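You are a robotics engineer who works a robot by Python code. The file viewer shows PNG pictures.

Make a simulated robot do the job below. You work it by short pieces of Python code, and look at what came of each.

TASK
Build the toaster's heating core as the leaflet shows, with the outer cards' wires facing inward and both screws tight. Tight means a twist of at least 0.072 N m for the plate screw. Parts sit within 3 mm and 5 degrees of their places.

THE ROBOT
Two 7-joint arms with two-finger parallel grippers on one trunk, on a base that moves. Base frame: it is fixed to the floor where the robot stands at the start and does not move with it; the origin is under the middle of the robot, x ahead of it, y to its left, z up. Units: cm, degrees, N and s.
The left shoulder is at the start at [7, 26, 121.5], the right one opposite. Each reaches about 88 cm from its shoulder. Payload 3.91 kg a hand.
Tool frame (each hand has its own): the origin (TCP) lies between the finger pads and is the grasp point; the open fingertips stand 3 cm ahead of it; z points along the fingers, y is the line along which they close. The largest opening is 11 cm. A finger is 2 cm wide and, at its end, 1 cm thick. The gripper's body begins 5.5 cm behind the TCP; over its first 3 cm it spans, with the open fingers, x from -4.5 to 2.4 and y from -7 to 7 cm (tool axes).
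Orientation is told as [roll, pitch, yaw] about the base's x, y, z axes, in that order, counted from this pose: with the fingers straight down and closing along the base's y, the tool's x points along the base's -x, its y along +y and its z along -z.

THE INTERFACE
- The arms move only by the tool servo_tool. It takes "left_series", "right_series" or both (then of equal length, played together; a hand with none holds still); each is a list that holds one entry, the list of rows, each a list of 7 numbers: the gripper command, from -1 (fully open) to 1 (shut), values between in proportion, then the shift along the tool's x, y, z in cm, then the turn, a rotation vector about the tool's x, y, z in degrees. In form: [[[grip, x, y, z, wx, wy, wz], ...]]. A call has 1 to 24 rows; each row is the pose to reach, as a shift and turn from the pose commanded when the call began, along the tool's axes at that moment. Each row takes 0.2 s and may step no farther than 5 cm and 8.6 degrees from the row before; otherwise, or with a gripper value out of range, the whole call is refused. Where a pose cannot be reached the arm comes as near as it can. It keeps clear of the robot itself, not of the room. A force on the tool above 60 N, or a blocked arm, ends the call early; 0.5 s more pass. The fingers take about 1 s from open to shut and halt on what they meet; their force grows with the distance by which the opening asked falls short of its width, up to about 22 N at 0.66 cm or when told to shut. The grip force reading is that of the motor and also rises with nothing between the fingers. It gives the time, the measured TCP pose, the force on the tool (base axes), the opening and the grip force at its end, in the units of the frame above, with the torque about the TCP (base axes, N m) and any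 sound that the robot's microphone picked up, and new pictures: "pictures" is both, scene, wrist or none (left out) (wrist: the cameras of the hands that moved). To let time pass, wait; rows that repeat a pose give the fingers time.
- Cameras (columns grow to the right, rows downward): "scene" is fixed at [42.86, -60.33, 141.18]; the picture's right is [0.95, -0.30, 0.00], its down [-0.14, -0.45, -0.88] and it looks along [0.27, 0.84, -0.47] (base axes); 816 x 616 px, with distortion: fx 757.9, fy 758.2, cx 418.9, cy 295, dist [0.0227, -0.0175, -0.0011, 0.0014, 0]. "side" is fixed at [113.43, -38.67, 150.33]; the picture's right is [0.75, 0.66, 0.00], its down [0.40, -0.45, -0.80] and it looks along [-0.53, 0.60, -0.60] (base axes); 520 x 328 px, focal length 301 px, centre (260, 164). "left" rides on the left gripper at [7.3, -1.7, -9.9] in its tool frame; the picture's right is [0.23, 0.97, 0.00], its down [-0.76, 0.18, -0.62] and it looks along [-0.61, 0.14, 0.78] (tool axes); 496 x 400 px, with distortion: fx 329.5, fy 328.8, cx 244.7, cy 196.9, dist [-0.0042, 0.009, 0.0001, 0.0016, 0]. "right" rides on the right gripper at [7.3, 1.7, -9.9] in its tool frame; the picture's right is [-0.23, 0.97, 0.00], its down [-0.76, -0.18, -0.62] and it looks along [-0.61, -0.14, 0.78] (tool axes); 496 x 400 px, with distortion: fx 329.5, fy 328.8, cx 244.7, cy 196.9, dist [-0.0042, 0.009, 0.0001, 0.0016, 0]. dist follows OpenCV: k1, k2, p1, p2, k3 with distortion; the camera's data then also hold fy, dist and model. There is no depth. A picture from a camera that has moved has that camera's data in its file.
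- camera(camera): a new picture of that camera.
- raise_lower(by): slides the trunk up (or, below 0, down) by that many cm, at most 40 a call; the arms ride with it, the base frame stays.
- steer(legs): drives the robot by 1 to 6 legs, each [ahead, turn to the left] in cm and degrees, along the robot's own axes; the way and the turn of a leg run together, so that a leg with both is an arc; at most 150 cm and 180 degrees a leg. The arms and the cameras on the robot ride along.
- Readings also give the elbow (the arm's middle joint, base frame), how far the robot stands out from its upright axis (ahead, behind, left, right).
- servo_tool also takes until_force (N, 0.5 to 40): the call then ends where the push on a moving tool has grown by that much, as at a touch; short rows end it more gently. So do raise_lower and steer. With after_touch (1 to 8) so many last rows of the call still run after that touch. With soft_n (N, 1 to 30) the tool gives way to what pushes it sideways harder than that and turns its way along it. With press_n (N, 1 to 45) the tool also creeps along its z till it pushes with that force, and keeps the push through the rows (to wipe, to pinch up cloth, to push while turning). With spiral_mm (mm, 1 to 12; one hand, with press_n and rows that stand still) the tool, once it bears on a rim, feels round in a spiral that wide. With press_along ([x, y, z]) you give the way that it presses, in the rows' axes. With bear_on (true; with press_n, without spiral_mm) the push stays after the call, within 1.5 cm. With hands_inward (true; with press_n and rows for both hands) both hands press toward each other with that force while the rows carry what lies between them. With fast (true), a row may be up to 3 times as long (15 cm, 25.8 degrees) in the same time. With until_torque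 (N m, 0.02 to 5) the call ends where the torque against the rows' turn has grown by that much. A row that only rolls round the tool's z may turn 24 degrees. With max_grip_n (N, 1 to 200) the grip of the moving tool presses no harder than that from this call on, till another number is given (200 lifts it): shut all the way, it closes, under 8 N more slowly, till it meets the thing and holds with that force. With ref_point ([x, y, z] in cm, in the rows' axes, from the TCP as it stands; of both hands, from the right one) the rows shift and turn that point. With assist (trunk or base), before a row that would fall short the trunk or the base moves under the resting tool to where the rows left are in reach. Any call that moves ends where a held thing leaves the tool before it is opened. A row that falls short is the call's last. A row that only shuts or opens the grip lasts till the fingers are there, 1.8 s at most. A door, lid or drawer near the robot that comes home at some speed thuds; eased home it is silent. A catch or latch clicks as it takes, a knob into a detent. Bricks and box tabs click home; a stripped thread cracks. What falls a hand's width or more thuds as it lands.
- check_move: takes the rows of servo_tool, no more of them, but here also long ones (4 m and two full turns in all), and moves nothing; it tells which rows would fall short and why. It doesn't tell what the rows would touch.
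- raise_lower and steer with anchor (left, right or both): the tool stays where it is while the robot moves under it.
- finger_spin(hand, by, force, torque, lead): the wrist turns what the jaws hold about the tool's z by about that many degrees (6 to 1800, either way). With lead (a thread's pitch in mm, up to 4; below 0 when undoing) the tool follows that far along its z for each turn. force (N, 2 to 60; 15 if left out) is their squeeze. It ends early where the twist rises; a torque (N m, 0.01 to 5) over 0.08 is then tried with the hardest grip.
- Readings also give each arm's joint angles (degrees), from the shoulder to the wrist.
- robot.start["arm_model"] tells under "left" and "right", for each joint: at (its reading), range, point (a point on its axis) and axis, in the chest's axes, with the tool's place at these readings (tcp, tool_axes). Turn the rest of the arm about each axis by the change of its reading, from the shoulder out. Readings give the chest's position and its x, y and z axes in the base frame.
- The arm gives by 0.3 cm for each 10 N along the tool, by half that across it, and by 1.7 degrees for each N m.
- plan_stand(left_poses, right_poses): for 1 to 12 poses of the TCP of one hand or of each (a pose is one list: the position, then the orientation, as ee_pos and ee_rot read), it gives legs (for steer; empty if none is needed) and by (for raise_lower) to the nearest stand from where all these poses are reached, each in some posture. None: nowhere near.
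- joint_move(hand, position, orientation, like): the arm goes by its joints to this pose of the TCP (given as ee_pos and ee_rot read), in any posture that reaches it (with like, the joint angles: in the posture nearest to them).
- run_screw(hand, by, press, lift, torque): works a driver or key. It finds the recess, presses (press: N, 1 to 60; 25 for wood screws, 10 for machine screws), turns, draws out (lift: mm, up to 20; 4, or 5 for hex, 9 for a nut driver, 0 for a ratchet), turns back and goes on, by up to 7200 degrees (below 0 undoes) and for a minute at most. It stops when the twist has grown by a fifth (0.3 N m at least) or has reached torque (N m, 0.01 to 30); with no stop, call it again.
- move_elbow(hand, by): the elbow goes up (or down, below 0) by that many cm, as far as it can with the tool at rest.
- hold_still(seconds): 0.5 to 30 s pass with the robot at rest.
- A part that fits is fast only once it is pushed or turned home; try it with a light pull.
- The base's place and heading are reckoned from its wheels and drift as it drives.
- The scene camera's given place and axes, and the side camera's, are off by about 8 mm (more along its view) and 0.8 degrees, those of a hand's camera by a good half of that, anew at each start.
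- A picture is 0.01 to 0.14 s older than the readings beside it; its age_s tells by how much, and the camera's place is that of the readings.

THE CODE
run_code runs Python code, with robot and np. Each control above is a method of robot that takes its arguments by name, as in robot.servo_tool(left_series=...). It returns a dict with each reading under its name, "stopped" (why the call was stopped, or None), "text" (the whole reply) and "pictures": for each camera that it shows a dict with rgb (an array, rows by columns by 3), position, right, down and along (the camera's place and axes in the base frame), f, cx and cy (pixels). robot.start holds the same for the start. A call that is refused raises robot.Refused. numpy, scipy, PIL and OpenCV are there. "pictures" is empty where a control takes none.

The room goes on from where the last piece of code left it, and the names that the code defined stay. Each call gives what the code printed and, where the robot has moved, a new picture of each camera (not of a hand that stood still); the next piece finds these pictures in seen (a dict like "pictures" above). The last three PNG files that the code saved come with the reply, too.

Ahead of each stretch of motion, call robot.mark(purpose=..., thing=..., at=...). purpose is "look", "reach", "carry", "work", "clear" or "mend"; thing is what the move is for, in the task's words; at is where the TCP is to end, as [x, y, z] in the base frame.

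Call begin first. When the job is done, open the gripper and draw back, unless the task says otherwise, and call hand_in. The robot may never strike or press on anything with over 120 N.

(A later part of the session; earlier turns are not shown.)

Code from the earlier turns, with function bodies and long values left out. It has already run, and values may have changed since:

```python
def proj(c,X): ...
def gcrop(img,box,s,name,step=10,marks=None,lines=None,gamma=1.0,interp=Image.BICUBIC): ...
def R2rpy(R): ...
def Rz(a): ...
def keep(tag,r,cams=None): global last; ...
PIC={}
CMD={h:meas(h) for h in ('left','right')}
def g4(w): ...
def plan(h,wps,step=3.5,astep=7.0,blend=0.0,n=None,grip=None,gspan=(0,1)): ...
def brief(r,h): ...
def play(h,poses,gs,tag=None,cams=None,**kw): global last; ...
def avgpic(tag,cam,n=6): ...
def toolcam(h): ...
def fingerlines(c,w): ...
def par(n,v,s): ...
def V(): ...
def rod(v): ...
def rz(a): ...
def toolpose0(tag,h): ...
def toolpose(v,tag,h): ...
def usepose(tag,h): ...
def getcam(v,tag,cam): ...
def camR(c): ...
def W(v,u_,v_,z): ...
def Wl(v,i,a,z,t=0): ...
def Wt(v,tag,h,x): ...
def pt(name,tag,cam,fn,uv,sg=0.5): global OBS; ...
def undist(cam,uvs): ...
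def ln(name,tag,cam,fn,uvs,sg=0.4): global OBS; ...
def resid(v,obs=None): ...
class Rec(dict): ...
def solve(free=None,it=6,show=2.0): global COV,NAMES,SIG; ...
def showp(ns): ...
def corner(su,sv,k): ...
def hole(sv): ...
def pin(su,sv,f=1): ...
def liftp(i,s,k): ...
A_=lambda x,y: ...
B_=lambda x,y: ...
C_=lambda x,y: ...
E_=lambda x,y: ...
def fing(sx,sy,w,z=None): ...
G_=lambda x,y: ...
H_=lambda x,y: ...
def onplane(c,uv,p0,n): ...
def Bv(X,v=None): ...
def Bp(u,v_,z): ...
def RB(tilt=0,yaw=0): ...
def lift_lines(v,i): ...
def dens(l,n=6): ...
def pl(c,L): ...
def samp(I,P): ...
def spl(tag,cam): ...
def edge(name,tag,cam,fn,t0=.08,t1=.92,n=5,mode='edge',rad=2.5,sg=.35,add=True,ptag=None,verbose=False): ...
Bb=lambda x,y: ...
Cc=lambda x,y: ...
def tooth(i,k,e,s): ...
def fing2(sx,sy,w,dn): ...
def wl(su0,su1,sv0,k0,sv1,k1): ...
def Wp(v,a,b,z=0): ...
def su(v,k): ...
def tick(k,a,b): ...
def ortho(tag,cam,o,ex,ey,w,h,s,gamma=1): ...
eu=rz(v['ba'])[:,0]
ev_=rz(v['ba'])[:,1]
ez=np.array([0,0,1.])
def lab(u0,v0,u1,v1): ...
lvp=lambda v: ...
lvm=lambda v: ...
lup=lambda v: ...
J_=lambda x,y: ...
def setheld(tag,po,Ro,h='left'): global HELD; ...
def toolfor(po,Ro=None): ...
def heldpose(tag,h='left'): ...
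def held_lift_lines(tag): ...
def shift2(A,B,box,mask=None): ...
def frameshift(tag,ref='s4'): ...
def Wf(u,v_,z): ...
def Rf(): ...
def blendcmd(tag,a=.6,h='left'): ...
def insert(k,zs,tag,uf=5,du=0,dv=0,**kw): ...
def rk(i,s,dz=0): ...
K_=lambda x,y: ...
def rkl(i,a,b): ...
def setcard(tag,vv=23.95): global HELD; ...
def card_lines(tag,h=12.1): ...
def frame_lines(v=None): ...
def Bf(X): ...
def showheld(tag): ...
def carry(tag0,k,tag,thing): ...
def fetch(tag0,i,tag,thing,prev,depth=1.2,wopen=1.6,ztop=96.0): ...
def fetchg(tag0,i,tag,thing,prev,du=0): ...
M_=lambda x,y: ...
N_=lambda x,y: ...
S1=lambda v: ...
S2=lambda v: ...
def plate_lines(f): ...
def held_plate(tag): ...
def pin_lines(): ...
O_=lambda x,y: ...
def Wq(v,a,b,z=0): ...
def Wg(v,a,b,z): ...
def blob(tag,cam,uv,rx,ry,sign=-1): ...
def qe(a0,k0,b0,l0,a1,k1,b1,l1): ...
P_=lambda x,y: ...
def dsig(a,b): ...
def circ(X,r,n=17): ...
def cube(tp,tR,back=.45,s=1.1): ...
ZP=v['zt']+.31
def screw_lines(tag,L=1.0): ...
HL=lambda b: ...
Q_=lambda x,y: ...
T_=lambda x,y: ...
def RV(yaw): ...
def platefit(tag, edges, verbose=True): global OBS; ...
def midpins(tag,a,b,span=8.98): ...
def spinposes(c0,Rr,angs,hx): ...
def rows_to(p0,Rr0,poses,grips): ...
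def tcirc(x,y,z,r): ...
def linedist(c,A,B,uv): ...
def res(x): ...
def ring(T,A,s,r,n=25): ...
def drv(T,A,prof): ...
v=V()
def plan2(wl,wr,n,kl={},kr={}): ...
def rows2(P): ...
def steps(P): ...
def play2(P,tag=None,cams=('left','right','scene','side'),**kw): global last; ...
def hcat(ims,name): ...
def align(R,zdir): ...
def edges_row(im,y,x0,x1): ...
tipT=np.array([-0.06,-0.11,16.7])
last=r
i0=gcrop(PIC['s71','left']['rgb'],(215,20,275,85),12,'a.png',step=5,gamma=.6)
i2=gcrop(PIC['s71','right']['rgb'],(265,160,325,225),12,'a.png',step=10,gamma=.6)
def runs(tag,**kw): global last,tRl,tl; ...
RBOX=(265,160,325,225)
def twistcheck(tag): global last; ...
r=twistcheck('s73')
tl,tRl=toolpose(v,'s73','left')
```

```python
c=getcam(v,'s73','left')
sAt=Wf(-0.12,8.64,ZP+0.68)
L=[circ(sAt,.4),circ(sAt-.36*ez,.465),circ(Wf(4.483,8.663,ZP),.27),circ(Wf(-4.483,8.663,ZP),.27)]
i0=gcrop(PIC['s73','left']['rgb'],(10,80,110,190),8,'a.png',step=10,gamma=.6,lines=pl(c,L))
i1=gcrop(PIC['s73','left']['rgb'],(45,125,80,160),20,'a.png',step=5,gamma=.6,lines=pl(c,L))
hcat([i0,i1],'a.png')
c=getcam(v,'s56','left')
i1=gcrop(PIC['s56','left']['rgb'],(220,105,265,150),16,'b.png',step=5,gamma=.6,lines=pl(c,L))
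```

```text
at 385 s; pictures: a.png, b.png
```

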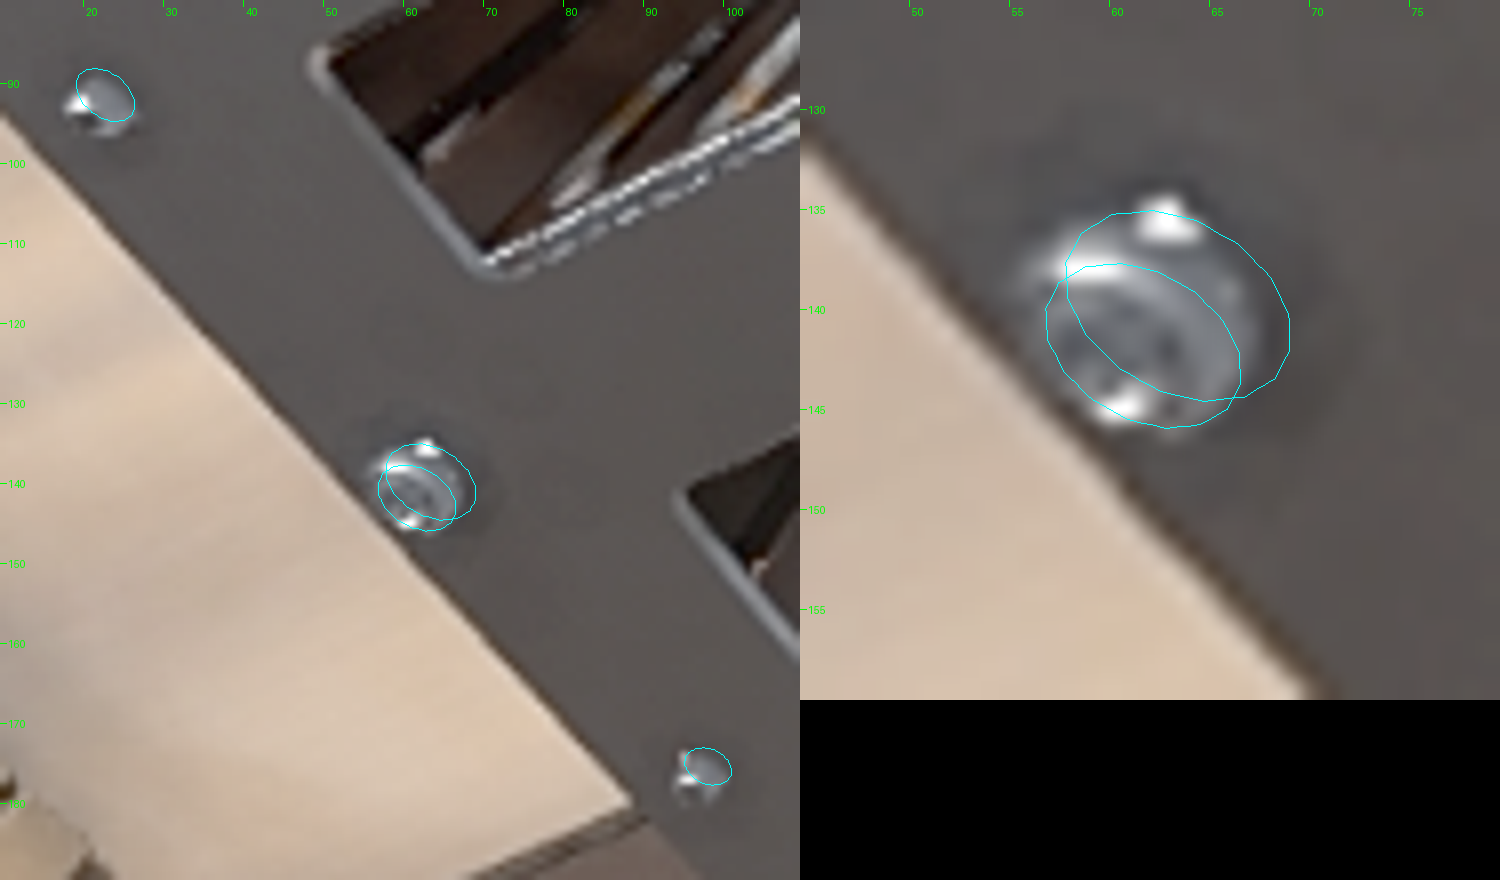

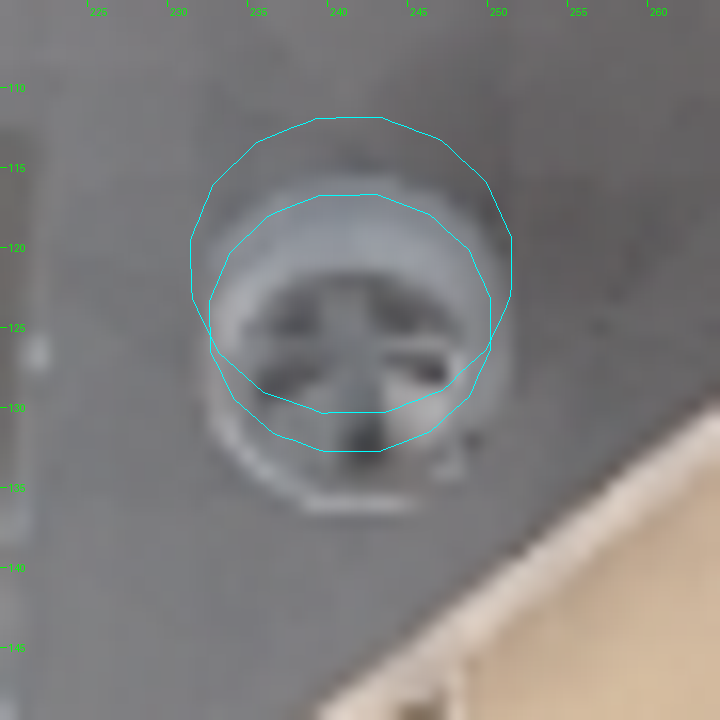

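```python
CMD['left']=(tl,tRl)
sAt=Wf(-0.06,8.69,ZP+0.72)
Ra=RV(R2rpy(tRl)[2])
pa=sAt+0.72*ez-Ra@tipT
robot.mark(purpose='carry',thing='screwdriver',at=list(map(float,pa)))
t0=tl+tRl@tipT
wps=[(tl+1.3*ez,tRl),(t0+2.3*ez+1.2*ev_-Ra@tipT,Ra),(pa+1.1*ez-1.5*ev_,Ra),(pa,Ra)]
poses,gs=plan('left',wps,step=1.5,blend=0.6,n=17)
print(np.round([Bf(p+R@tipT) for p,R in poses],2))
r=play('left',poses,gs,'s74',cams=['left','right','side','scene'])
for c_ in('right','left'): avgpic('s74',c_,8)
tl,tRl=toolpose(v,'s74','left');print(Bf(tl),R2rpy(tRl),'tip',Bf(tl+tRl@tipT))
cL,cR=[getcam(v,'s74',c_) for c_ in('left','right')]
L=[circ(sAt,.4),circ(sAt-.36*ez,.465)]
RBOX=(255,85,310,140)
hcat([gcrop(PIC['s74','left']['rgb'],(215,20,275,85),12,'a.png',step=5,gamma=.6,lines=pl(cL,L),marks=proj(cL,tl+tRl@tipT)),gcrop(PIC['s74','right']['rgb'],RBOX,14,'a.png',step=10,gamma=.6,marks=proj(cR,np.array([tl+tRl@tipT,sAt])))],'a.png')
```

```text
[[ -0.12  -8.55  98.11]
 [ -0.11  -8.52  98.71]
 [ -0.11  -8.02  99.6 ]
 [ -0.12  -6.75 100.17]
 [ -0.11  -5.37 100.2 ]
 [ -0.1   -3.97 100.19]
 [ -0.1   -2.57 100.19]
 [ -0.09  -1.17 100.19]
 [ -0.09   0.23 100.18]
 [ -0.08   1.63 100.18]
 [ -0.08   3.03 100.17]
 [ -0.07   4.43 100.17]
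 [ -0.07   5.83 100.17]
 [ -0.06   7.15 100.01]
 [ -0.06   8.03  99.55]
 [ -0.06   8.52  99.18]
 [ -0.06   8.69  99.06]]
t=389.2 left B=[ -0.015   8.425 115.99 ] rot=[-0.4, 0.0, 149.2] F=[0.1, 0.9, -1.1] T=[0.0, 0.01, 0.0] w=2.89 gf=21.5 q=[121.1, 40.5, -115.9, 124.7, -73.1, 16.1, -47.3] chestz=133.37 stopped=None ["left joints allow a turn about the tool's z of: [120.0, -220.0]"]
[  0.03    8.416 115.915] [ -0.393   0.061 149.256] tip [ 0.136  8.618 99.216]
at 389 s; pictures: scene, right, left, side, a.png
```

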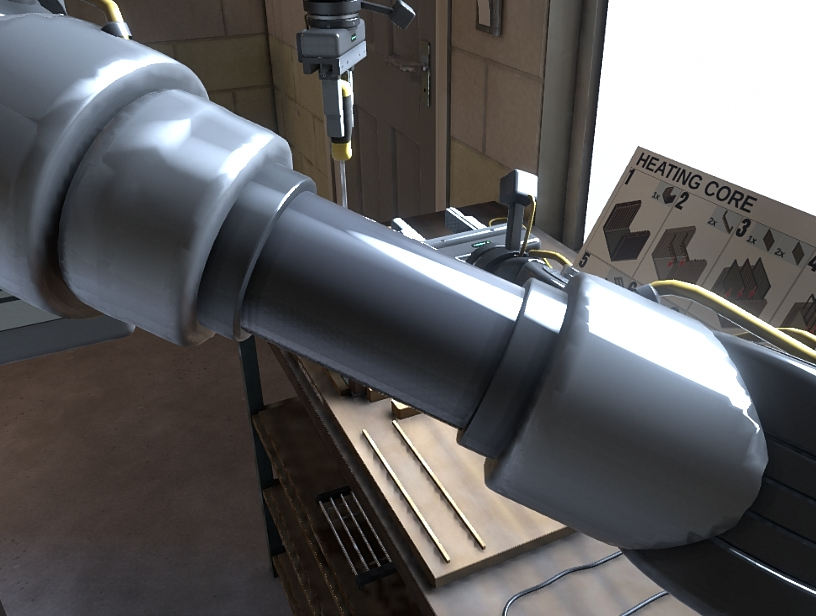

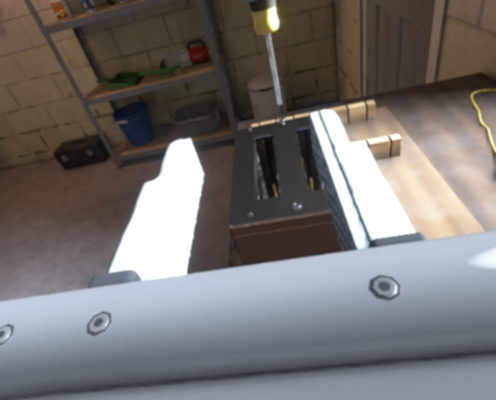

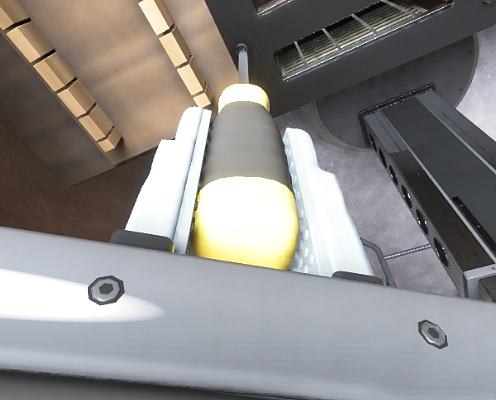

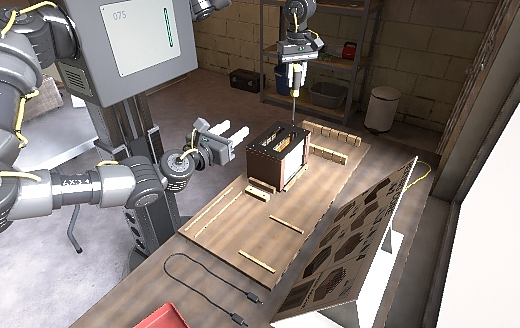

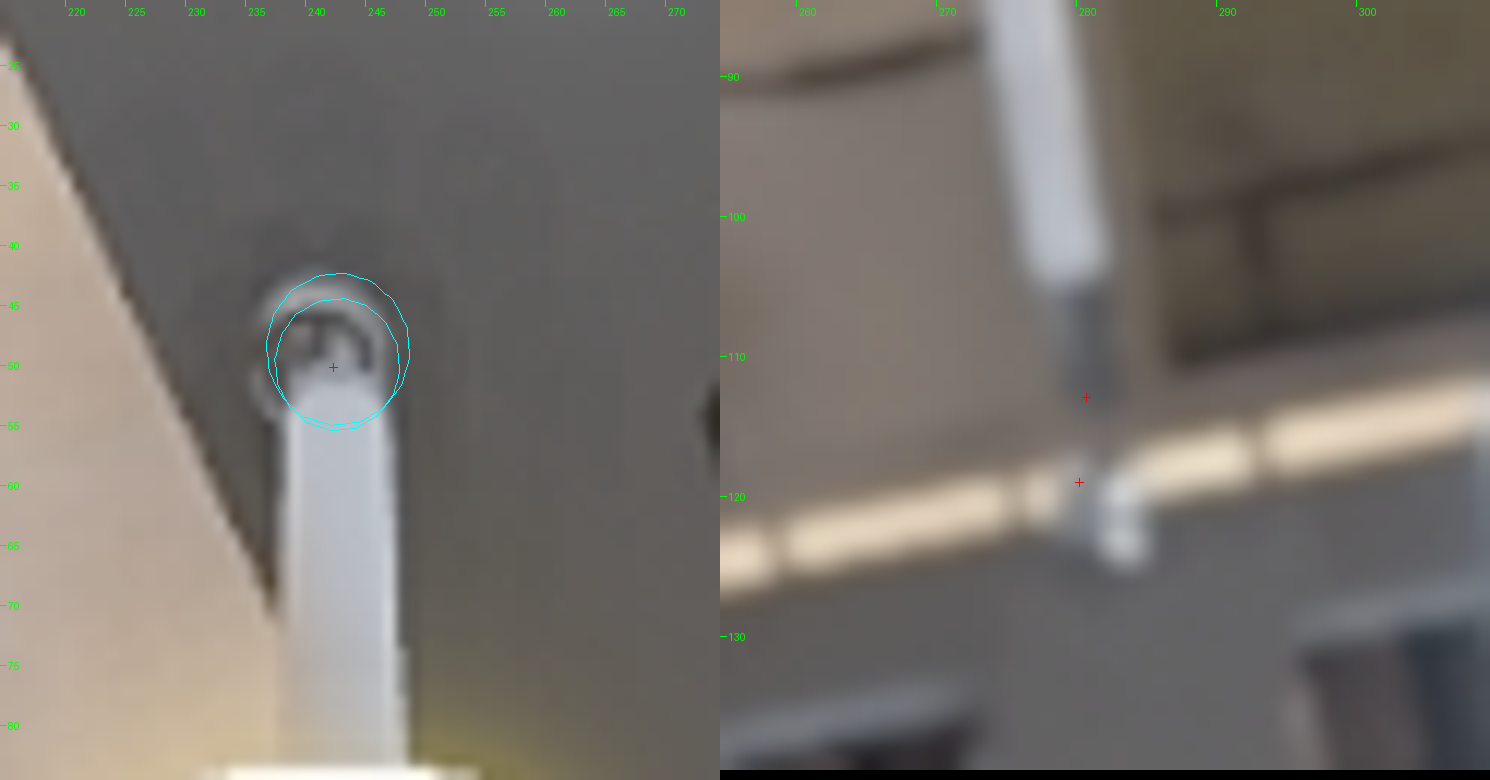

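```python
robot.mark(purpose='work',thing='plate screw (left)',at=list(map(float,tl-1.35*ez)))
r=runs('s75',by=3600,press=10,lift=4,torque=0.12)
```

```text
t=444.7 left B=[ -0.079   8.777 115.36 ] rot=[0.0, 0.0, 64.4] F=[0.1, 0.6, -1.6] T=[-0.01, 0.0, 0.0] w=2.89 gf=21.8 q=[119.4, 41.7, -114.1, 124.8, -74.6, 15.6, -132.8] chestz=133.25 stopped=None ['turned: 656.0']
[ -0.162   8.811 115.301] [-0.02  -0.014 64.378] tip [-0.03   8.801 98.601]
at 445 s; pictures: scene, left, side, a.png
```

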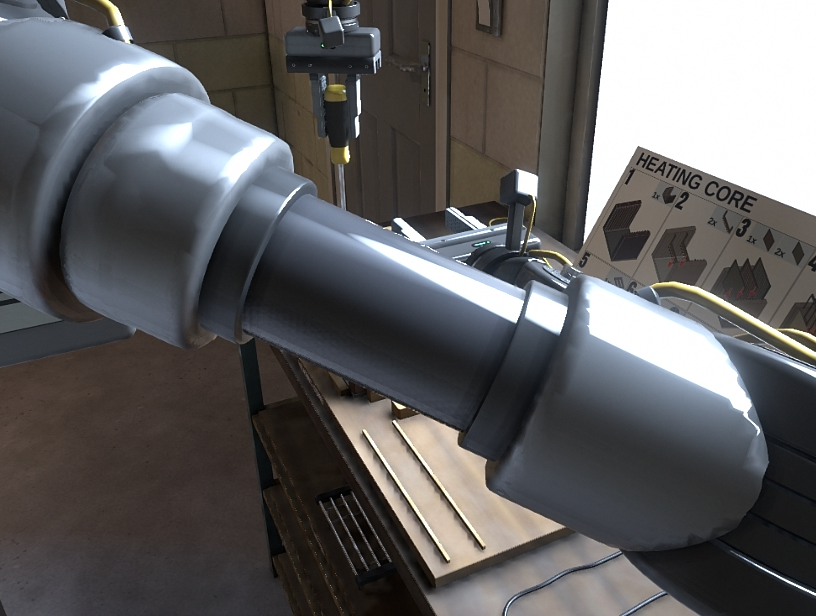

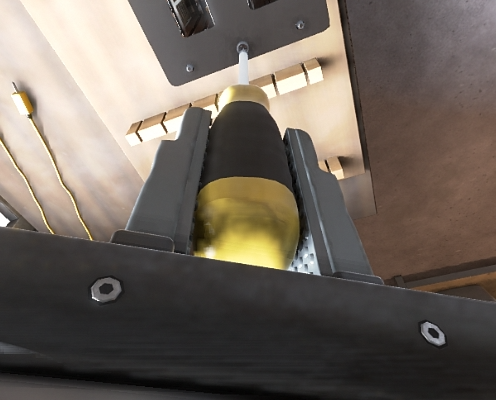

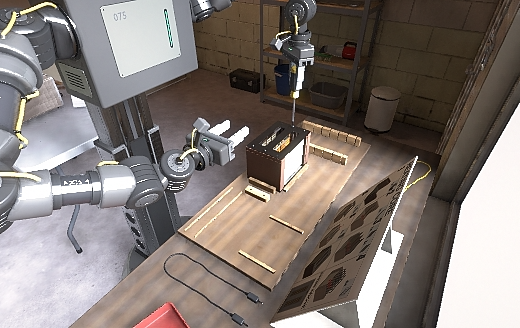

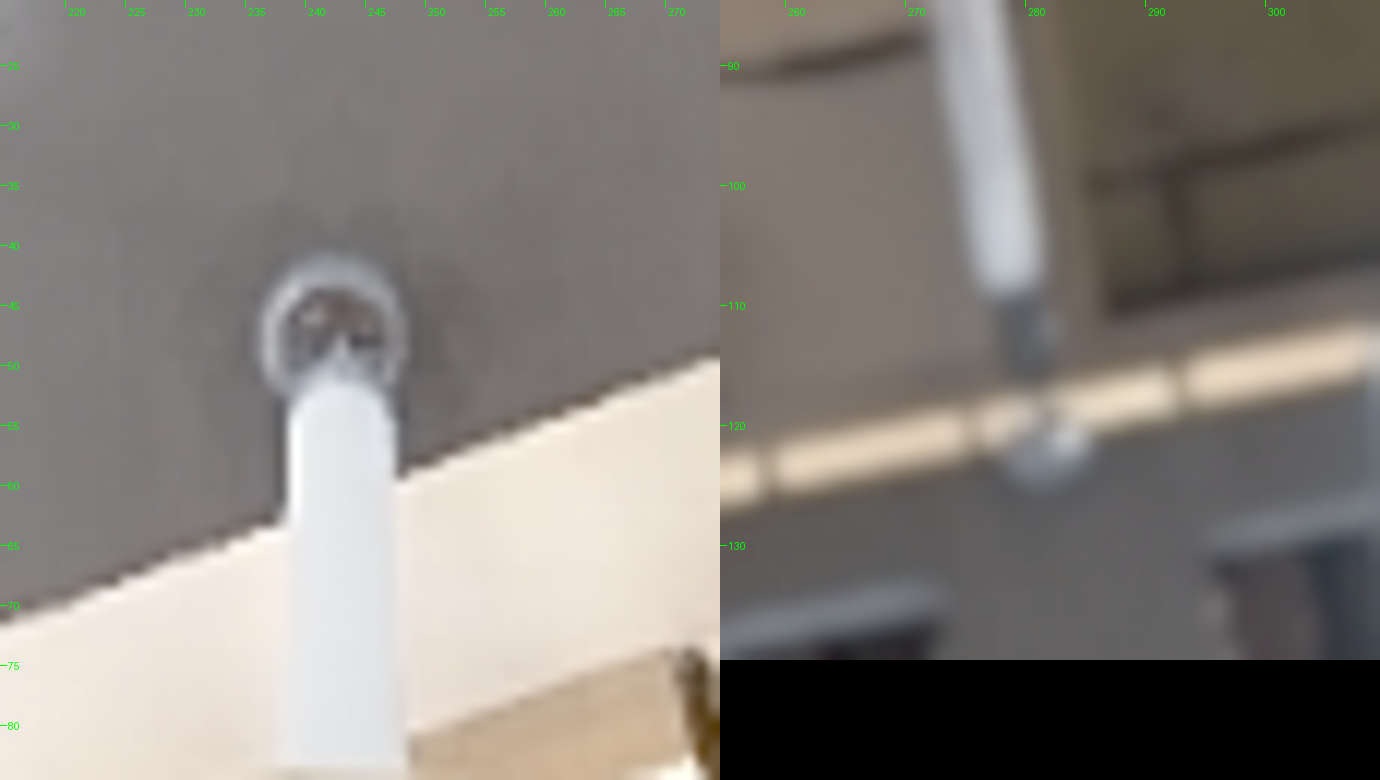

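```python
r=runs('s76',by=3600,press=10,lift=4,torque=0.12)
```

```text
t=495.7 left B=[ -0.321   8.85  115.11 ] rot=[-0.1, 0.0, 83.9] F=[0.6, 0.1, -0.2] T=[-0.01, 0.0, 0.01] w=2.89 gf=21.7 q=[119.9, 41.5, -116.1, 125.0, -72.9, 14.9, -113.2] chestz=133.39 stopped=None ['turned: 913.0']
[ -0.302   8.861 115.051] [-0.075  0.049 83.928] tip [-0.164  8.874 98.351]
at 496 s; pictures: scene, left, side, a.png
```

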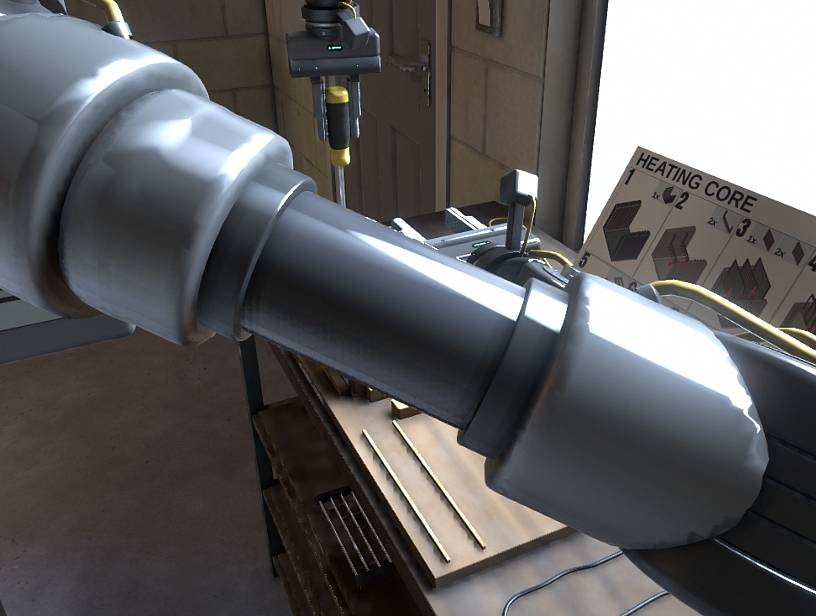

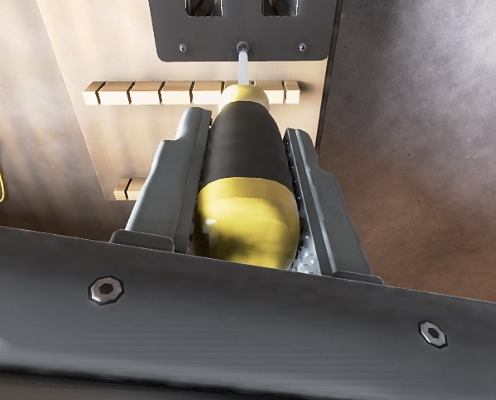

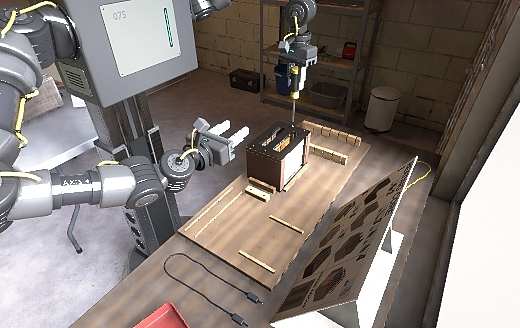

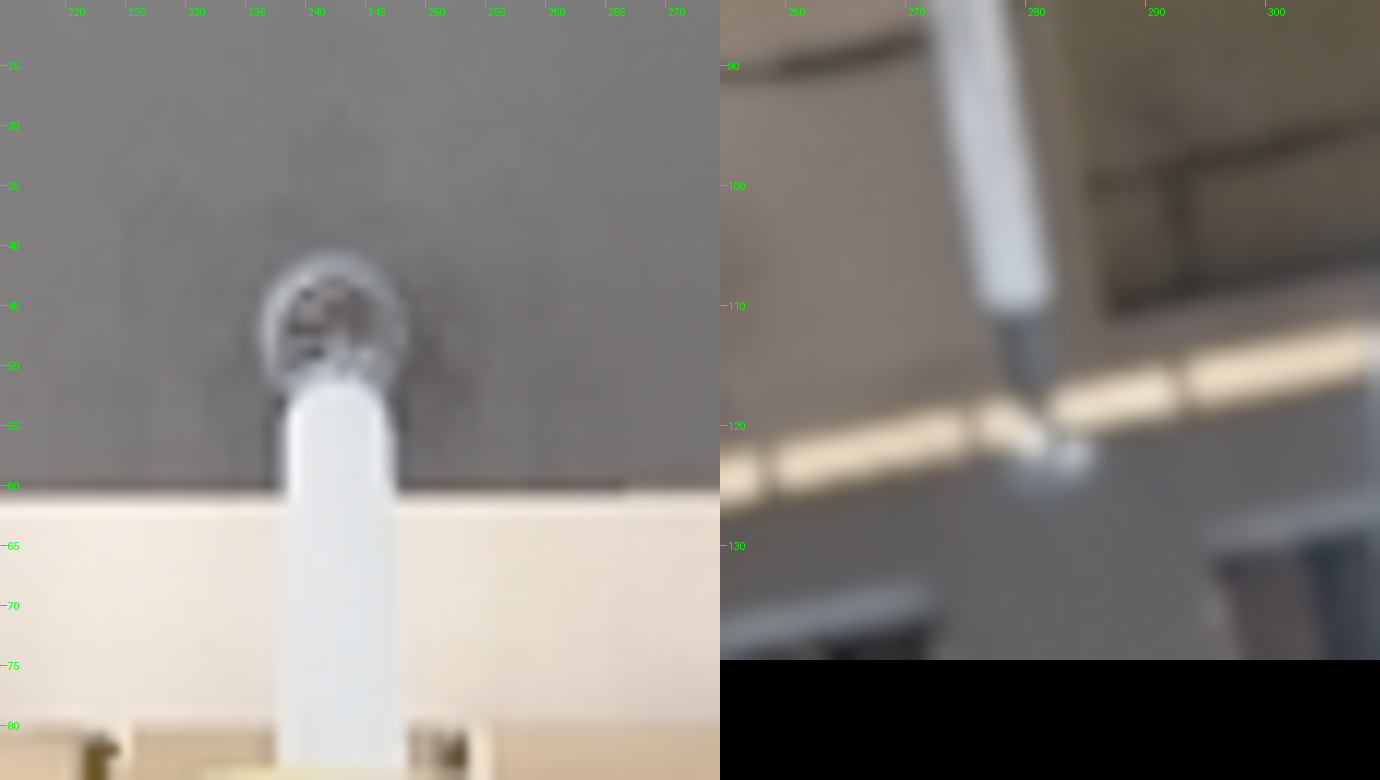

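```python
r=runs('s77',by=540,press=10,lift=4,torque=0.12)
```

```text
t=503.9 left B=[  0.101   8.541 114.61 ] rot=[-0.3, 0.5, -110.1] F=[-0.8, 0.0, 1.5] T=[-0.07, 0.18, 0.01] w=2.89 gf=21.9 q=[120.7, 40.1, -118.6, 124.7, -71.0, 14.5, 53.3] chestz=133.37 stopped=the twist has grown ['turned: 5.0', 'stopped: the twist has grown']
[  0.099   8.595 114.496] [  -0.282    0.543 -110.046] tip [-0.025  8.772 97.797]
at 504 s; pictures: scene, left, side, a.png
```

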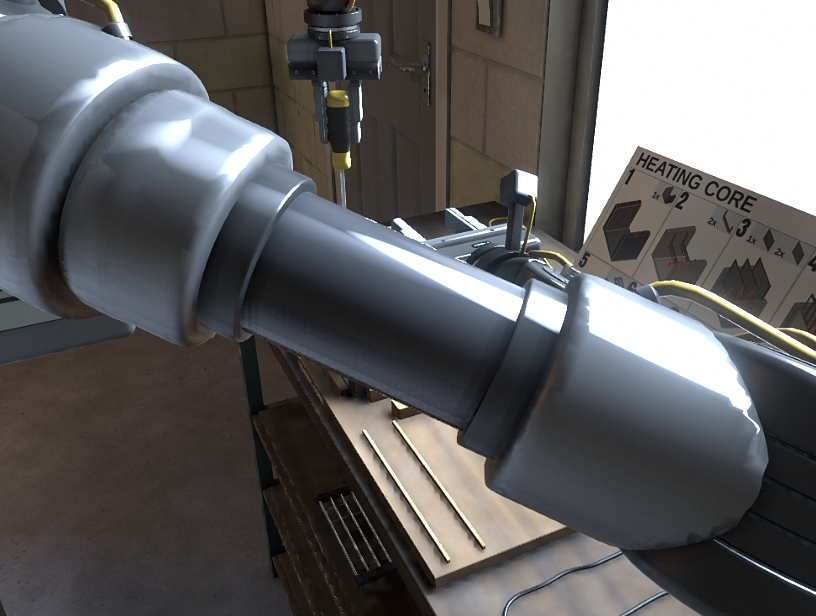

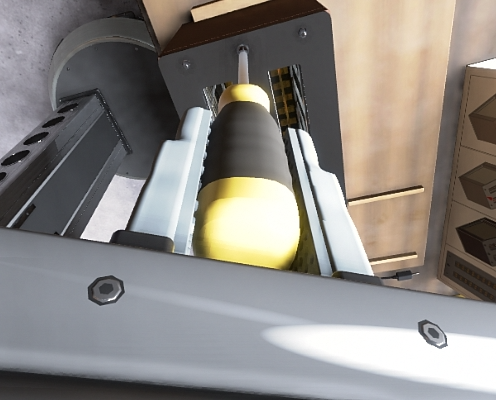

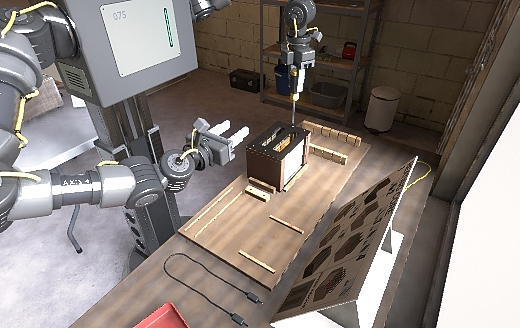

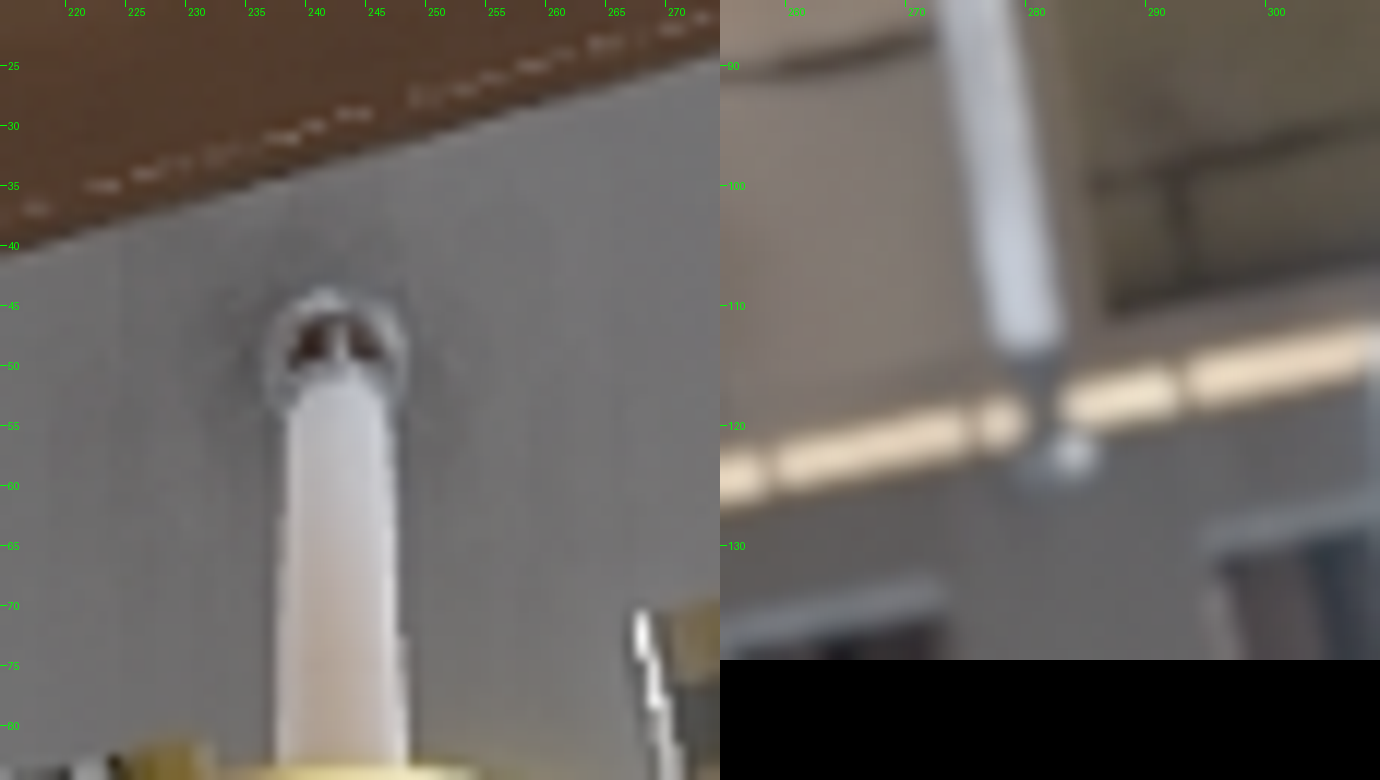

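```python
r=twistcheck('s78')
avgpic('s78','left',6);avgpic('s78','right',6)
tl,tRl=toolpose(v,'s78','left');print(Bf(tl),R2rpy(tRl),'tip',Bf(tl+tRl@tipT))
hcat([gcrop(PIC['s78','left']['rgb'],(215,20,275,85),12,'a.png',step=5,gamma=.6),gcrop(PIC['s78','right']['rgb'],RBOX,12,'a.png',step=10,gamma=.6)],'a.png')
brief(r,'right')
```

```text
t=506.9 left B=[ -0.014   8.435 114.66 ] rot=[-0.3, 0.6, -116.7] F=[0.1, 0.2, 0.9] T=[-0.01, 0.04, 0.03] w=2.89 gf=21.8 q=[120.6, 40.0, -118.2, 124.9, -71.4, 14.2, 47.1] chestz=133.37 stopped=stopped in row 11 (left hand): the torque grew by the amount asked; the commanded pose is now the measured one ["left joints allow a turn about the tool's z of: [220.0, -120.0]", 'stopped in row 11 (left hand): the torque grew by the amount asked; the commanded pose is now the measured one']
rolled 6.6
[  0.022   8.508 114.555] [  -0.312    0.628 -116.633] tip [-0.075  8.723 97.857]
t=506.9 right B=[ -1.542 -22.487 111.04 ] rot=[137.7, 89.9, 55.6] F=[0.3, -0.6, 0.7] T=[0.01, -0.01, -0.02] w=4.95 gf=0.0 q=[65.7, 43.9, -102.5, 115.5, 9.6, 19.0, -120.1] chestz=133.37 stopped=stopped in row 11 (left hand): the torque grew by the amount asked; the commanded pose is now the measured one ["left joints allow a turn about the tool's z of: [220.0, -120.0]", 'stopped in row 11 (left hand): the torque grew by the amount asked; the commanded pose is now the measured one']
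at 507 s; pictures: scene, left, side, a.png
```

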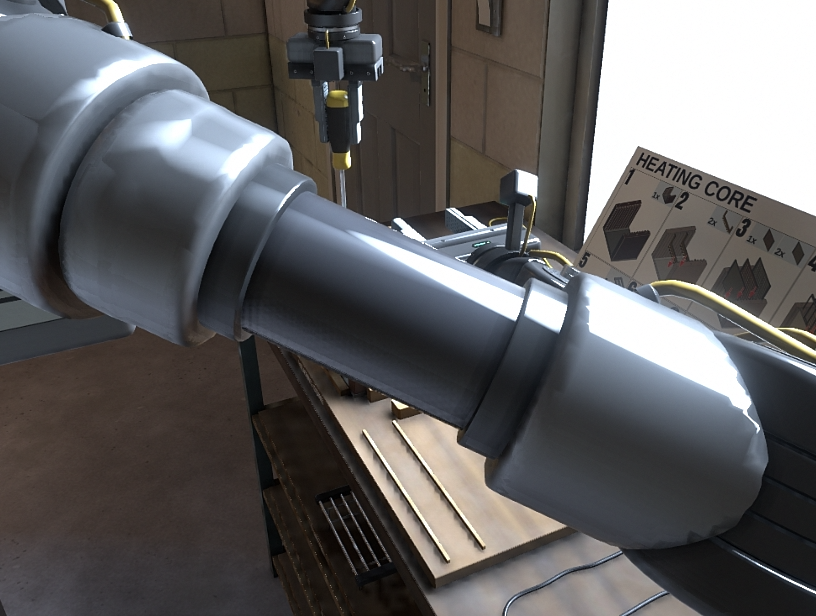

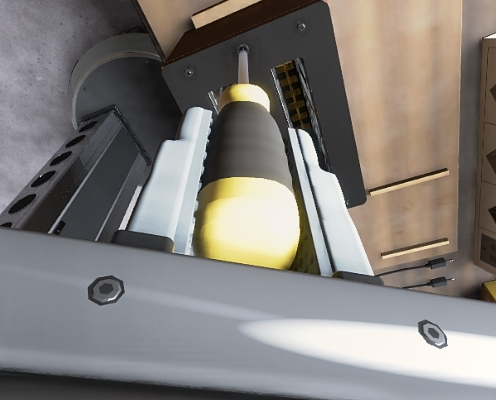

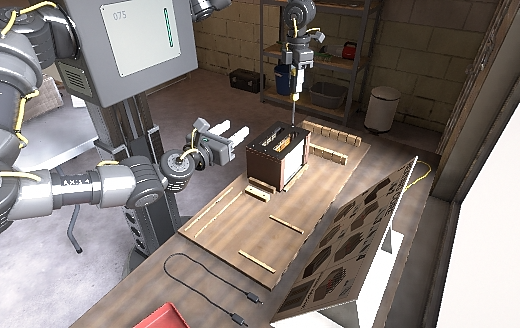

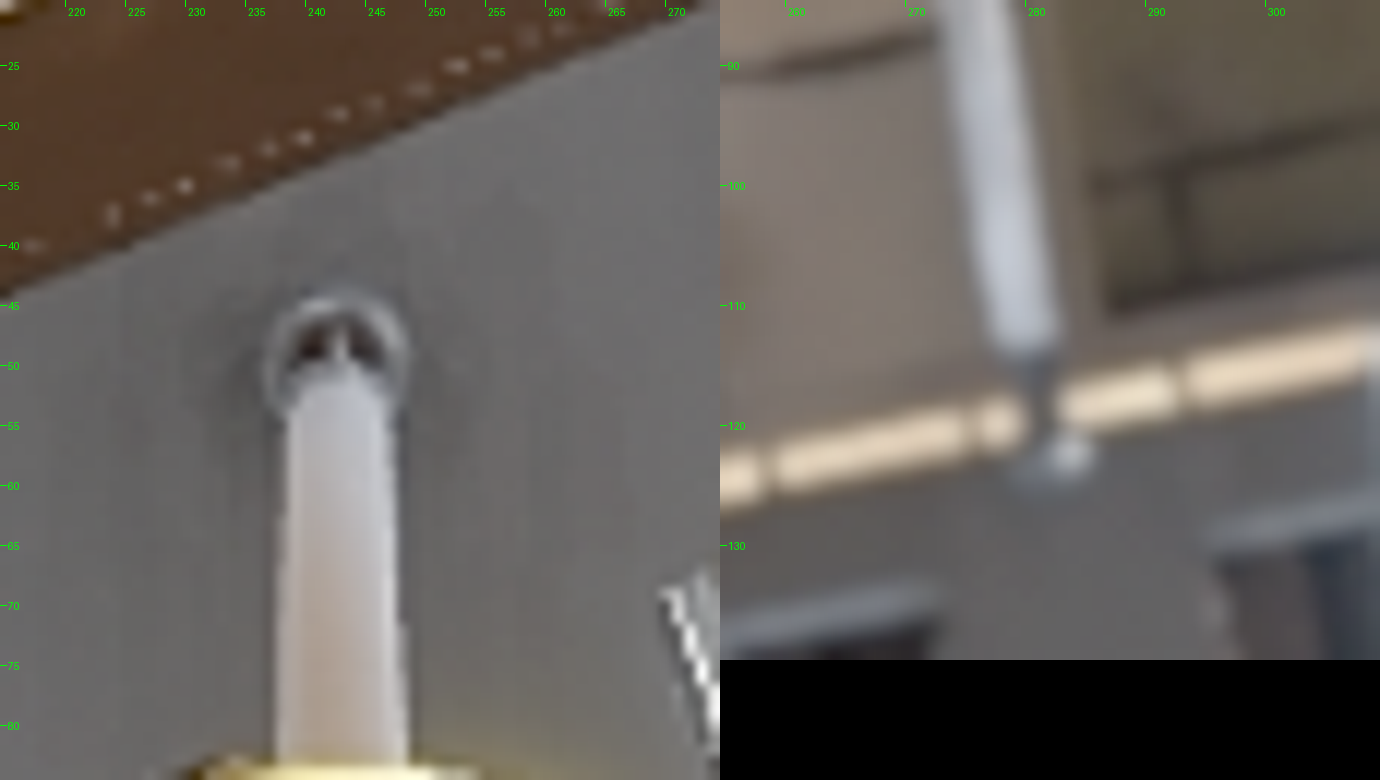

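```python
CMD['left']=(tl,tRl)
t68,R68=toolpose(v,'s68','left')
tr,tRr=toolpose(v,'s78','right');CMD['right']=(CMD['right'][0],CMD['right'][1])
print('right now',Bv(tr),'cmd',Bv(CMD['right'][0]),'s68 left',Bv(t68))
pb=t68+0.03*eu
robot.mark(purpose='carry',thing='screwdriver',at=list(map(float,pb)))
wps=[(tl+1.9*ez,tRl),(pb+7*ev_+0.1*ez,R68),(pb,R68)]
poses,gs=plan('left',wps,step=2.0,blend=0.7,n=21)
print(np.round([Bf(p+R@tipT) for p,R in poses],2)[[0,1,2,3,4,10,14,17,20]])
steps({'left':(poses,gs)})
r=play('left',poses,gs,'s79',cams=['left','right','side','scene'])
for c_ in('right','left'): avgpic('s79',c_,4)
tl,tRl=toolpose(v,'s79','left');print(Bv(tl),R2rpy(tRl))
hcat([gcrop(PIC[t,'right']['rgb'],(150,60,350,270),3,'a.png',step=20) for t in('s68','s79')],'a.png')
hcat([gcrop(PIC[t,'left']['rgb'],(170,20,370,270),3,'b.png',step=20) for t in('s68','s79')],'b.png')
```

```text
right now [ -1.498 -22.492 111.03 ] cmd [ -1.5 -22.4 111. ] s68 left [ -1.609 -19.995 116.285]
[[ -0.07   8.72  98.07]
 [ -0.07   8.72  98.72]
 [ -0.1    8.31  99.38]
 [ -0.17   7.17  99.75]
 [ -0.29   5.36  99.75]
 [ -1.02  -5.58  99.71]
 [ -1.52 -12.88  99.68]
 [ -1.55 -18.    99.61]
 [ -1.56 -19.94  99.58]]
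left max step 1.81 max turn 4.68
t=511.8 left B=[ -1.621 -19.772 116.24 ] rot=[0.3, 0.5, -172.6] F=[-0.6, -0.8, 0.0] T=[0.0, -0.04, 0.0] w=2.89 gf=21.9 q=[118.0, -0.6, -106.6, 108.5, -64.9, 20.7, 19.5] chestz=133.44 stopped=None ["left joints allow a turn about the tool's z of: [200.0, -150.0]"]
[ -1.72  -19.816 116.256] [   0.318    0.537 -172.587]
at 512 s; pictures: scene, left, side, a.png, b.png
```

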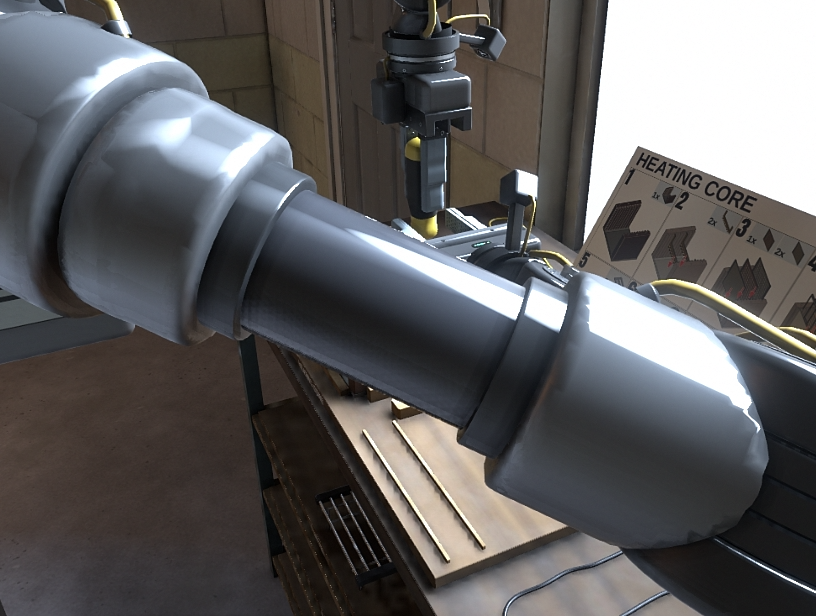

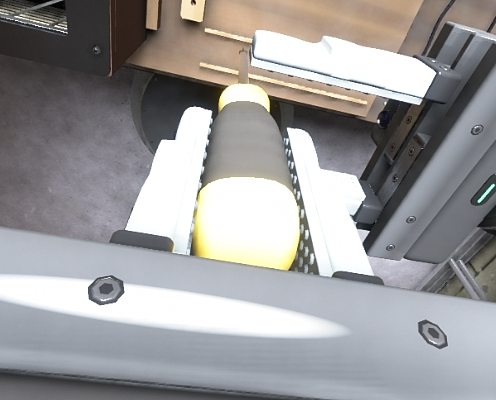

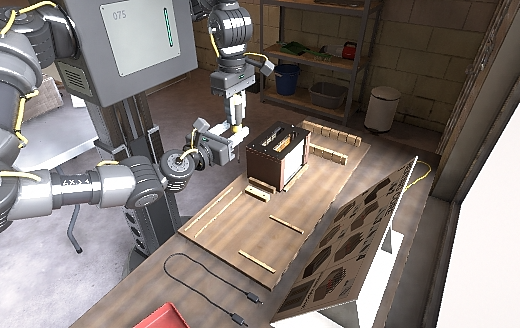

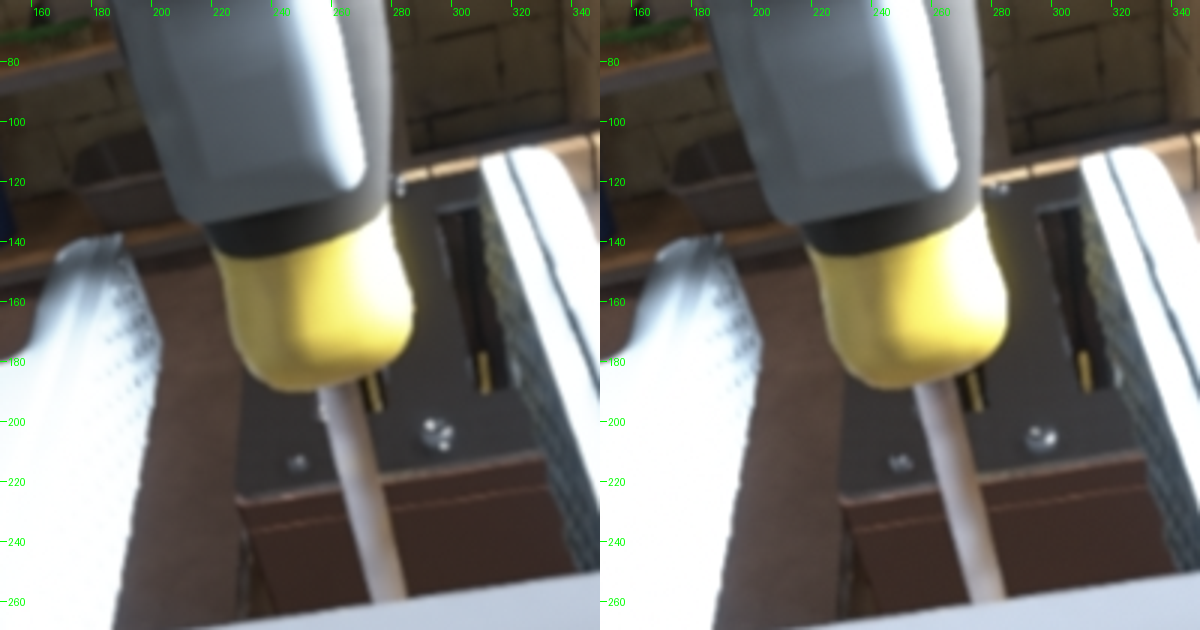

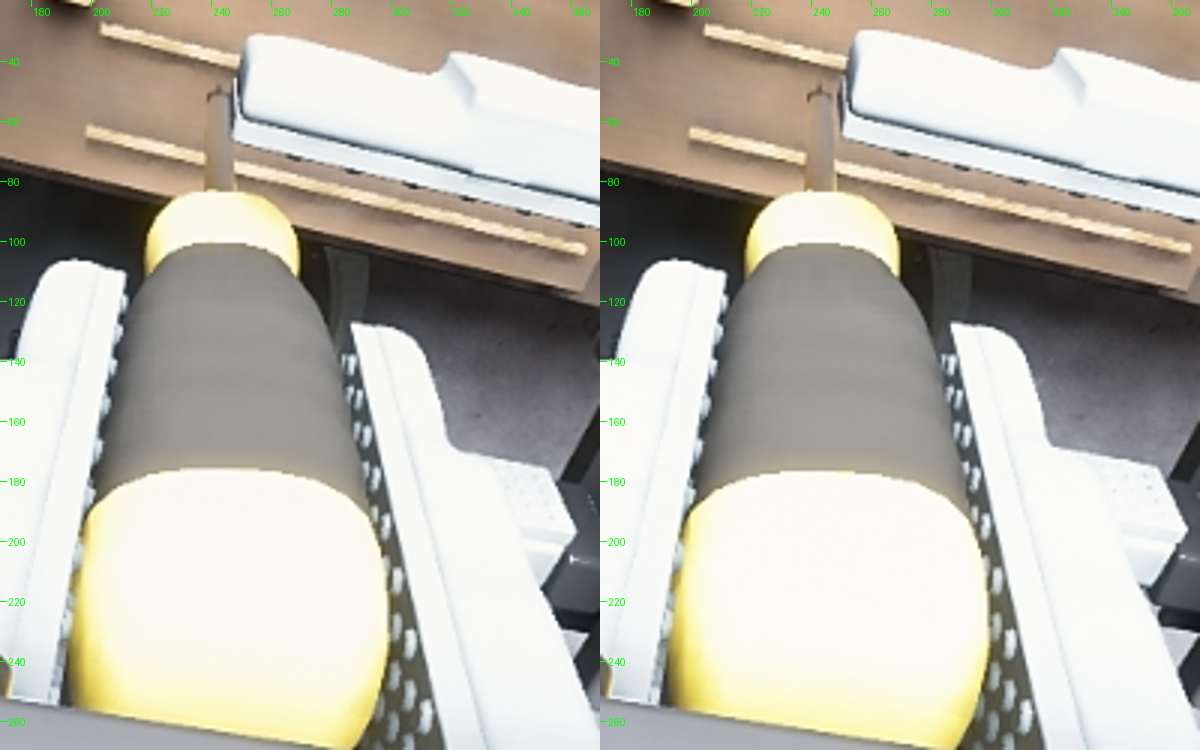

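```python
p0,R0_=CMD['right'];p1=p0+0.2*ev_-0.08*eu
robot.mark(purpose='reach',thing='screwdriver',at=list(map(float,p1)))
r=play('right',[(p1,R0_),(p1,R0_)],[g4(3.8),1.0],max_grip_n=200)
if r['right_grip_force']<18: r=play('right',[CMD['right']],[1.0])
brief(r,'left')
assert 2.3<r['right_width']<3.0 and r['right_grip_force']>18
robot.mark(purpose='clear',thing='screwdriver',at=list(map(float,CMD['left'][0])))
r=play('left',[CMD['left']],[g4(5.2)],'s80',cams=['left','right','side','scene'])
brief(r,'right')
for c_ in('right','left'): avgpic('s80',c_,4)
hcat([gcrop(PIC[t,'right']['rgb'],(150,60,350,270),3,'a.png',step=20) for t in('s67','s80')],'a.png')
hcat([gcrop(PIC[t,'left']['rgb'],(170,20,370,270),3,'b.png',step=20) for t in('s67','s80')],'b.png')
```

```text
t=512.9 right B=[ -1.645 -22.281 110.99 ] rot=[138.5, 89.7, 56.3] F=[0.7, -0.3, 1.2] T=[-0.01, -0.02, -0.04] w=2.65 gf=21.9 q=[65.5, 43.7, -102.5, 115.5, 9.7, 18.8, -120.3] chestz=133.44 stopped=None ["right joints allow a turn about the tool's z of: [300.0, -50.0]"]
t=512.9 left B=[ -1.621 -19.772 116.23 ] rot=[0.3, 0.5, -172.6] F=[-0.1, -0.6, -1.4] T=[0.02, 0.0, 0.04] w=2.89 gf=21.6 q=[118.0, -0.6, -106.6, 108.5, -64.9, 20.8, 19.5] chestz=133.44 stopped=None ["right joints allow a turn about the tool's z of: [300.0, -50.0]"]
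t=513.7 left B=[ -1.57 -19.92 116.32] rot=[0.3, 0.4, -172.6] F=[0.1, -0.6, 0.3] T=[-0.02, -0.01, 0.01] w=5.18 gf=0.1 q=[118.0, -0.6, -106.6, 108.3, -65.0, 20.9, 19.3] chestz=133.44 stopped=None ["left joints allow a turn about the tool's z of: [200.0, -150.0]"]
t=513.7 right B=[ -1.637 -22.292 110.96 ] rot=[137.1, 89.7, 54.9] F=[0.5, -0.7, -0.5] T=[-0.02, -0.02, 0.01] w=2.65 gf=21.6 q=[65.5, 43.7, -102.5, 115.4, 9.6, 18.8, -120.3] chestz=133.44 stopped=None ["left joints allow a turn about the tool's z of: [200.0, -150.0]"]
at 514 s; pictures: scene, right, left, side, a.png, b.png
```

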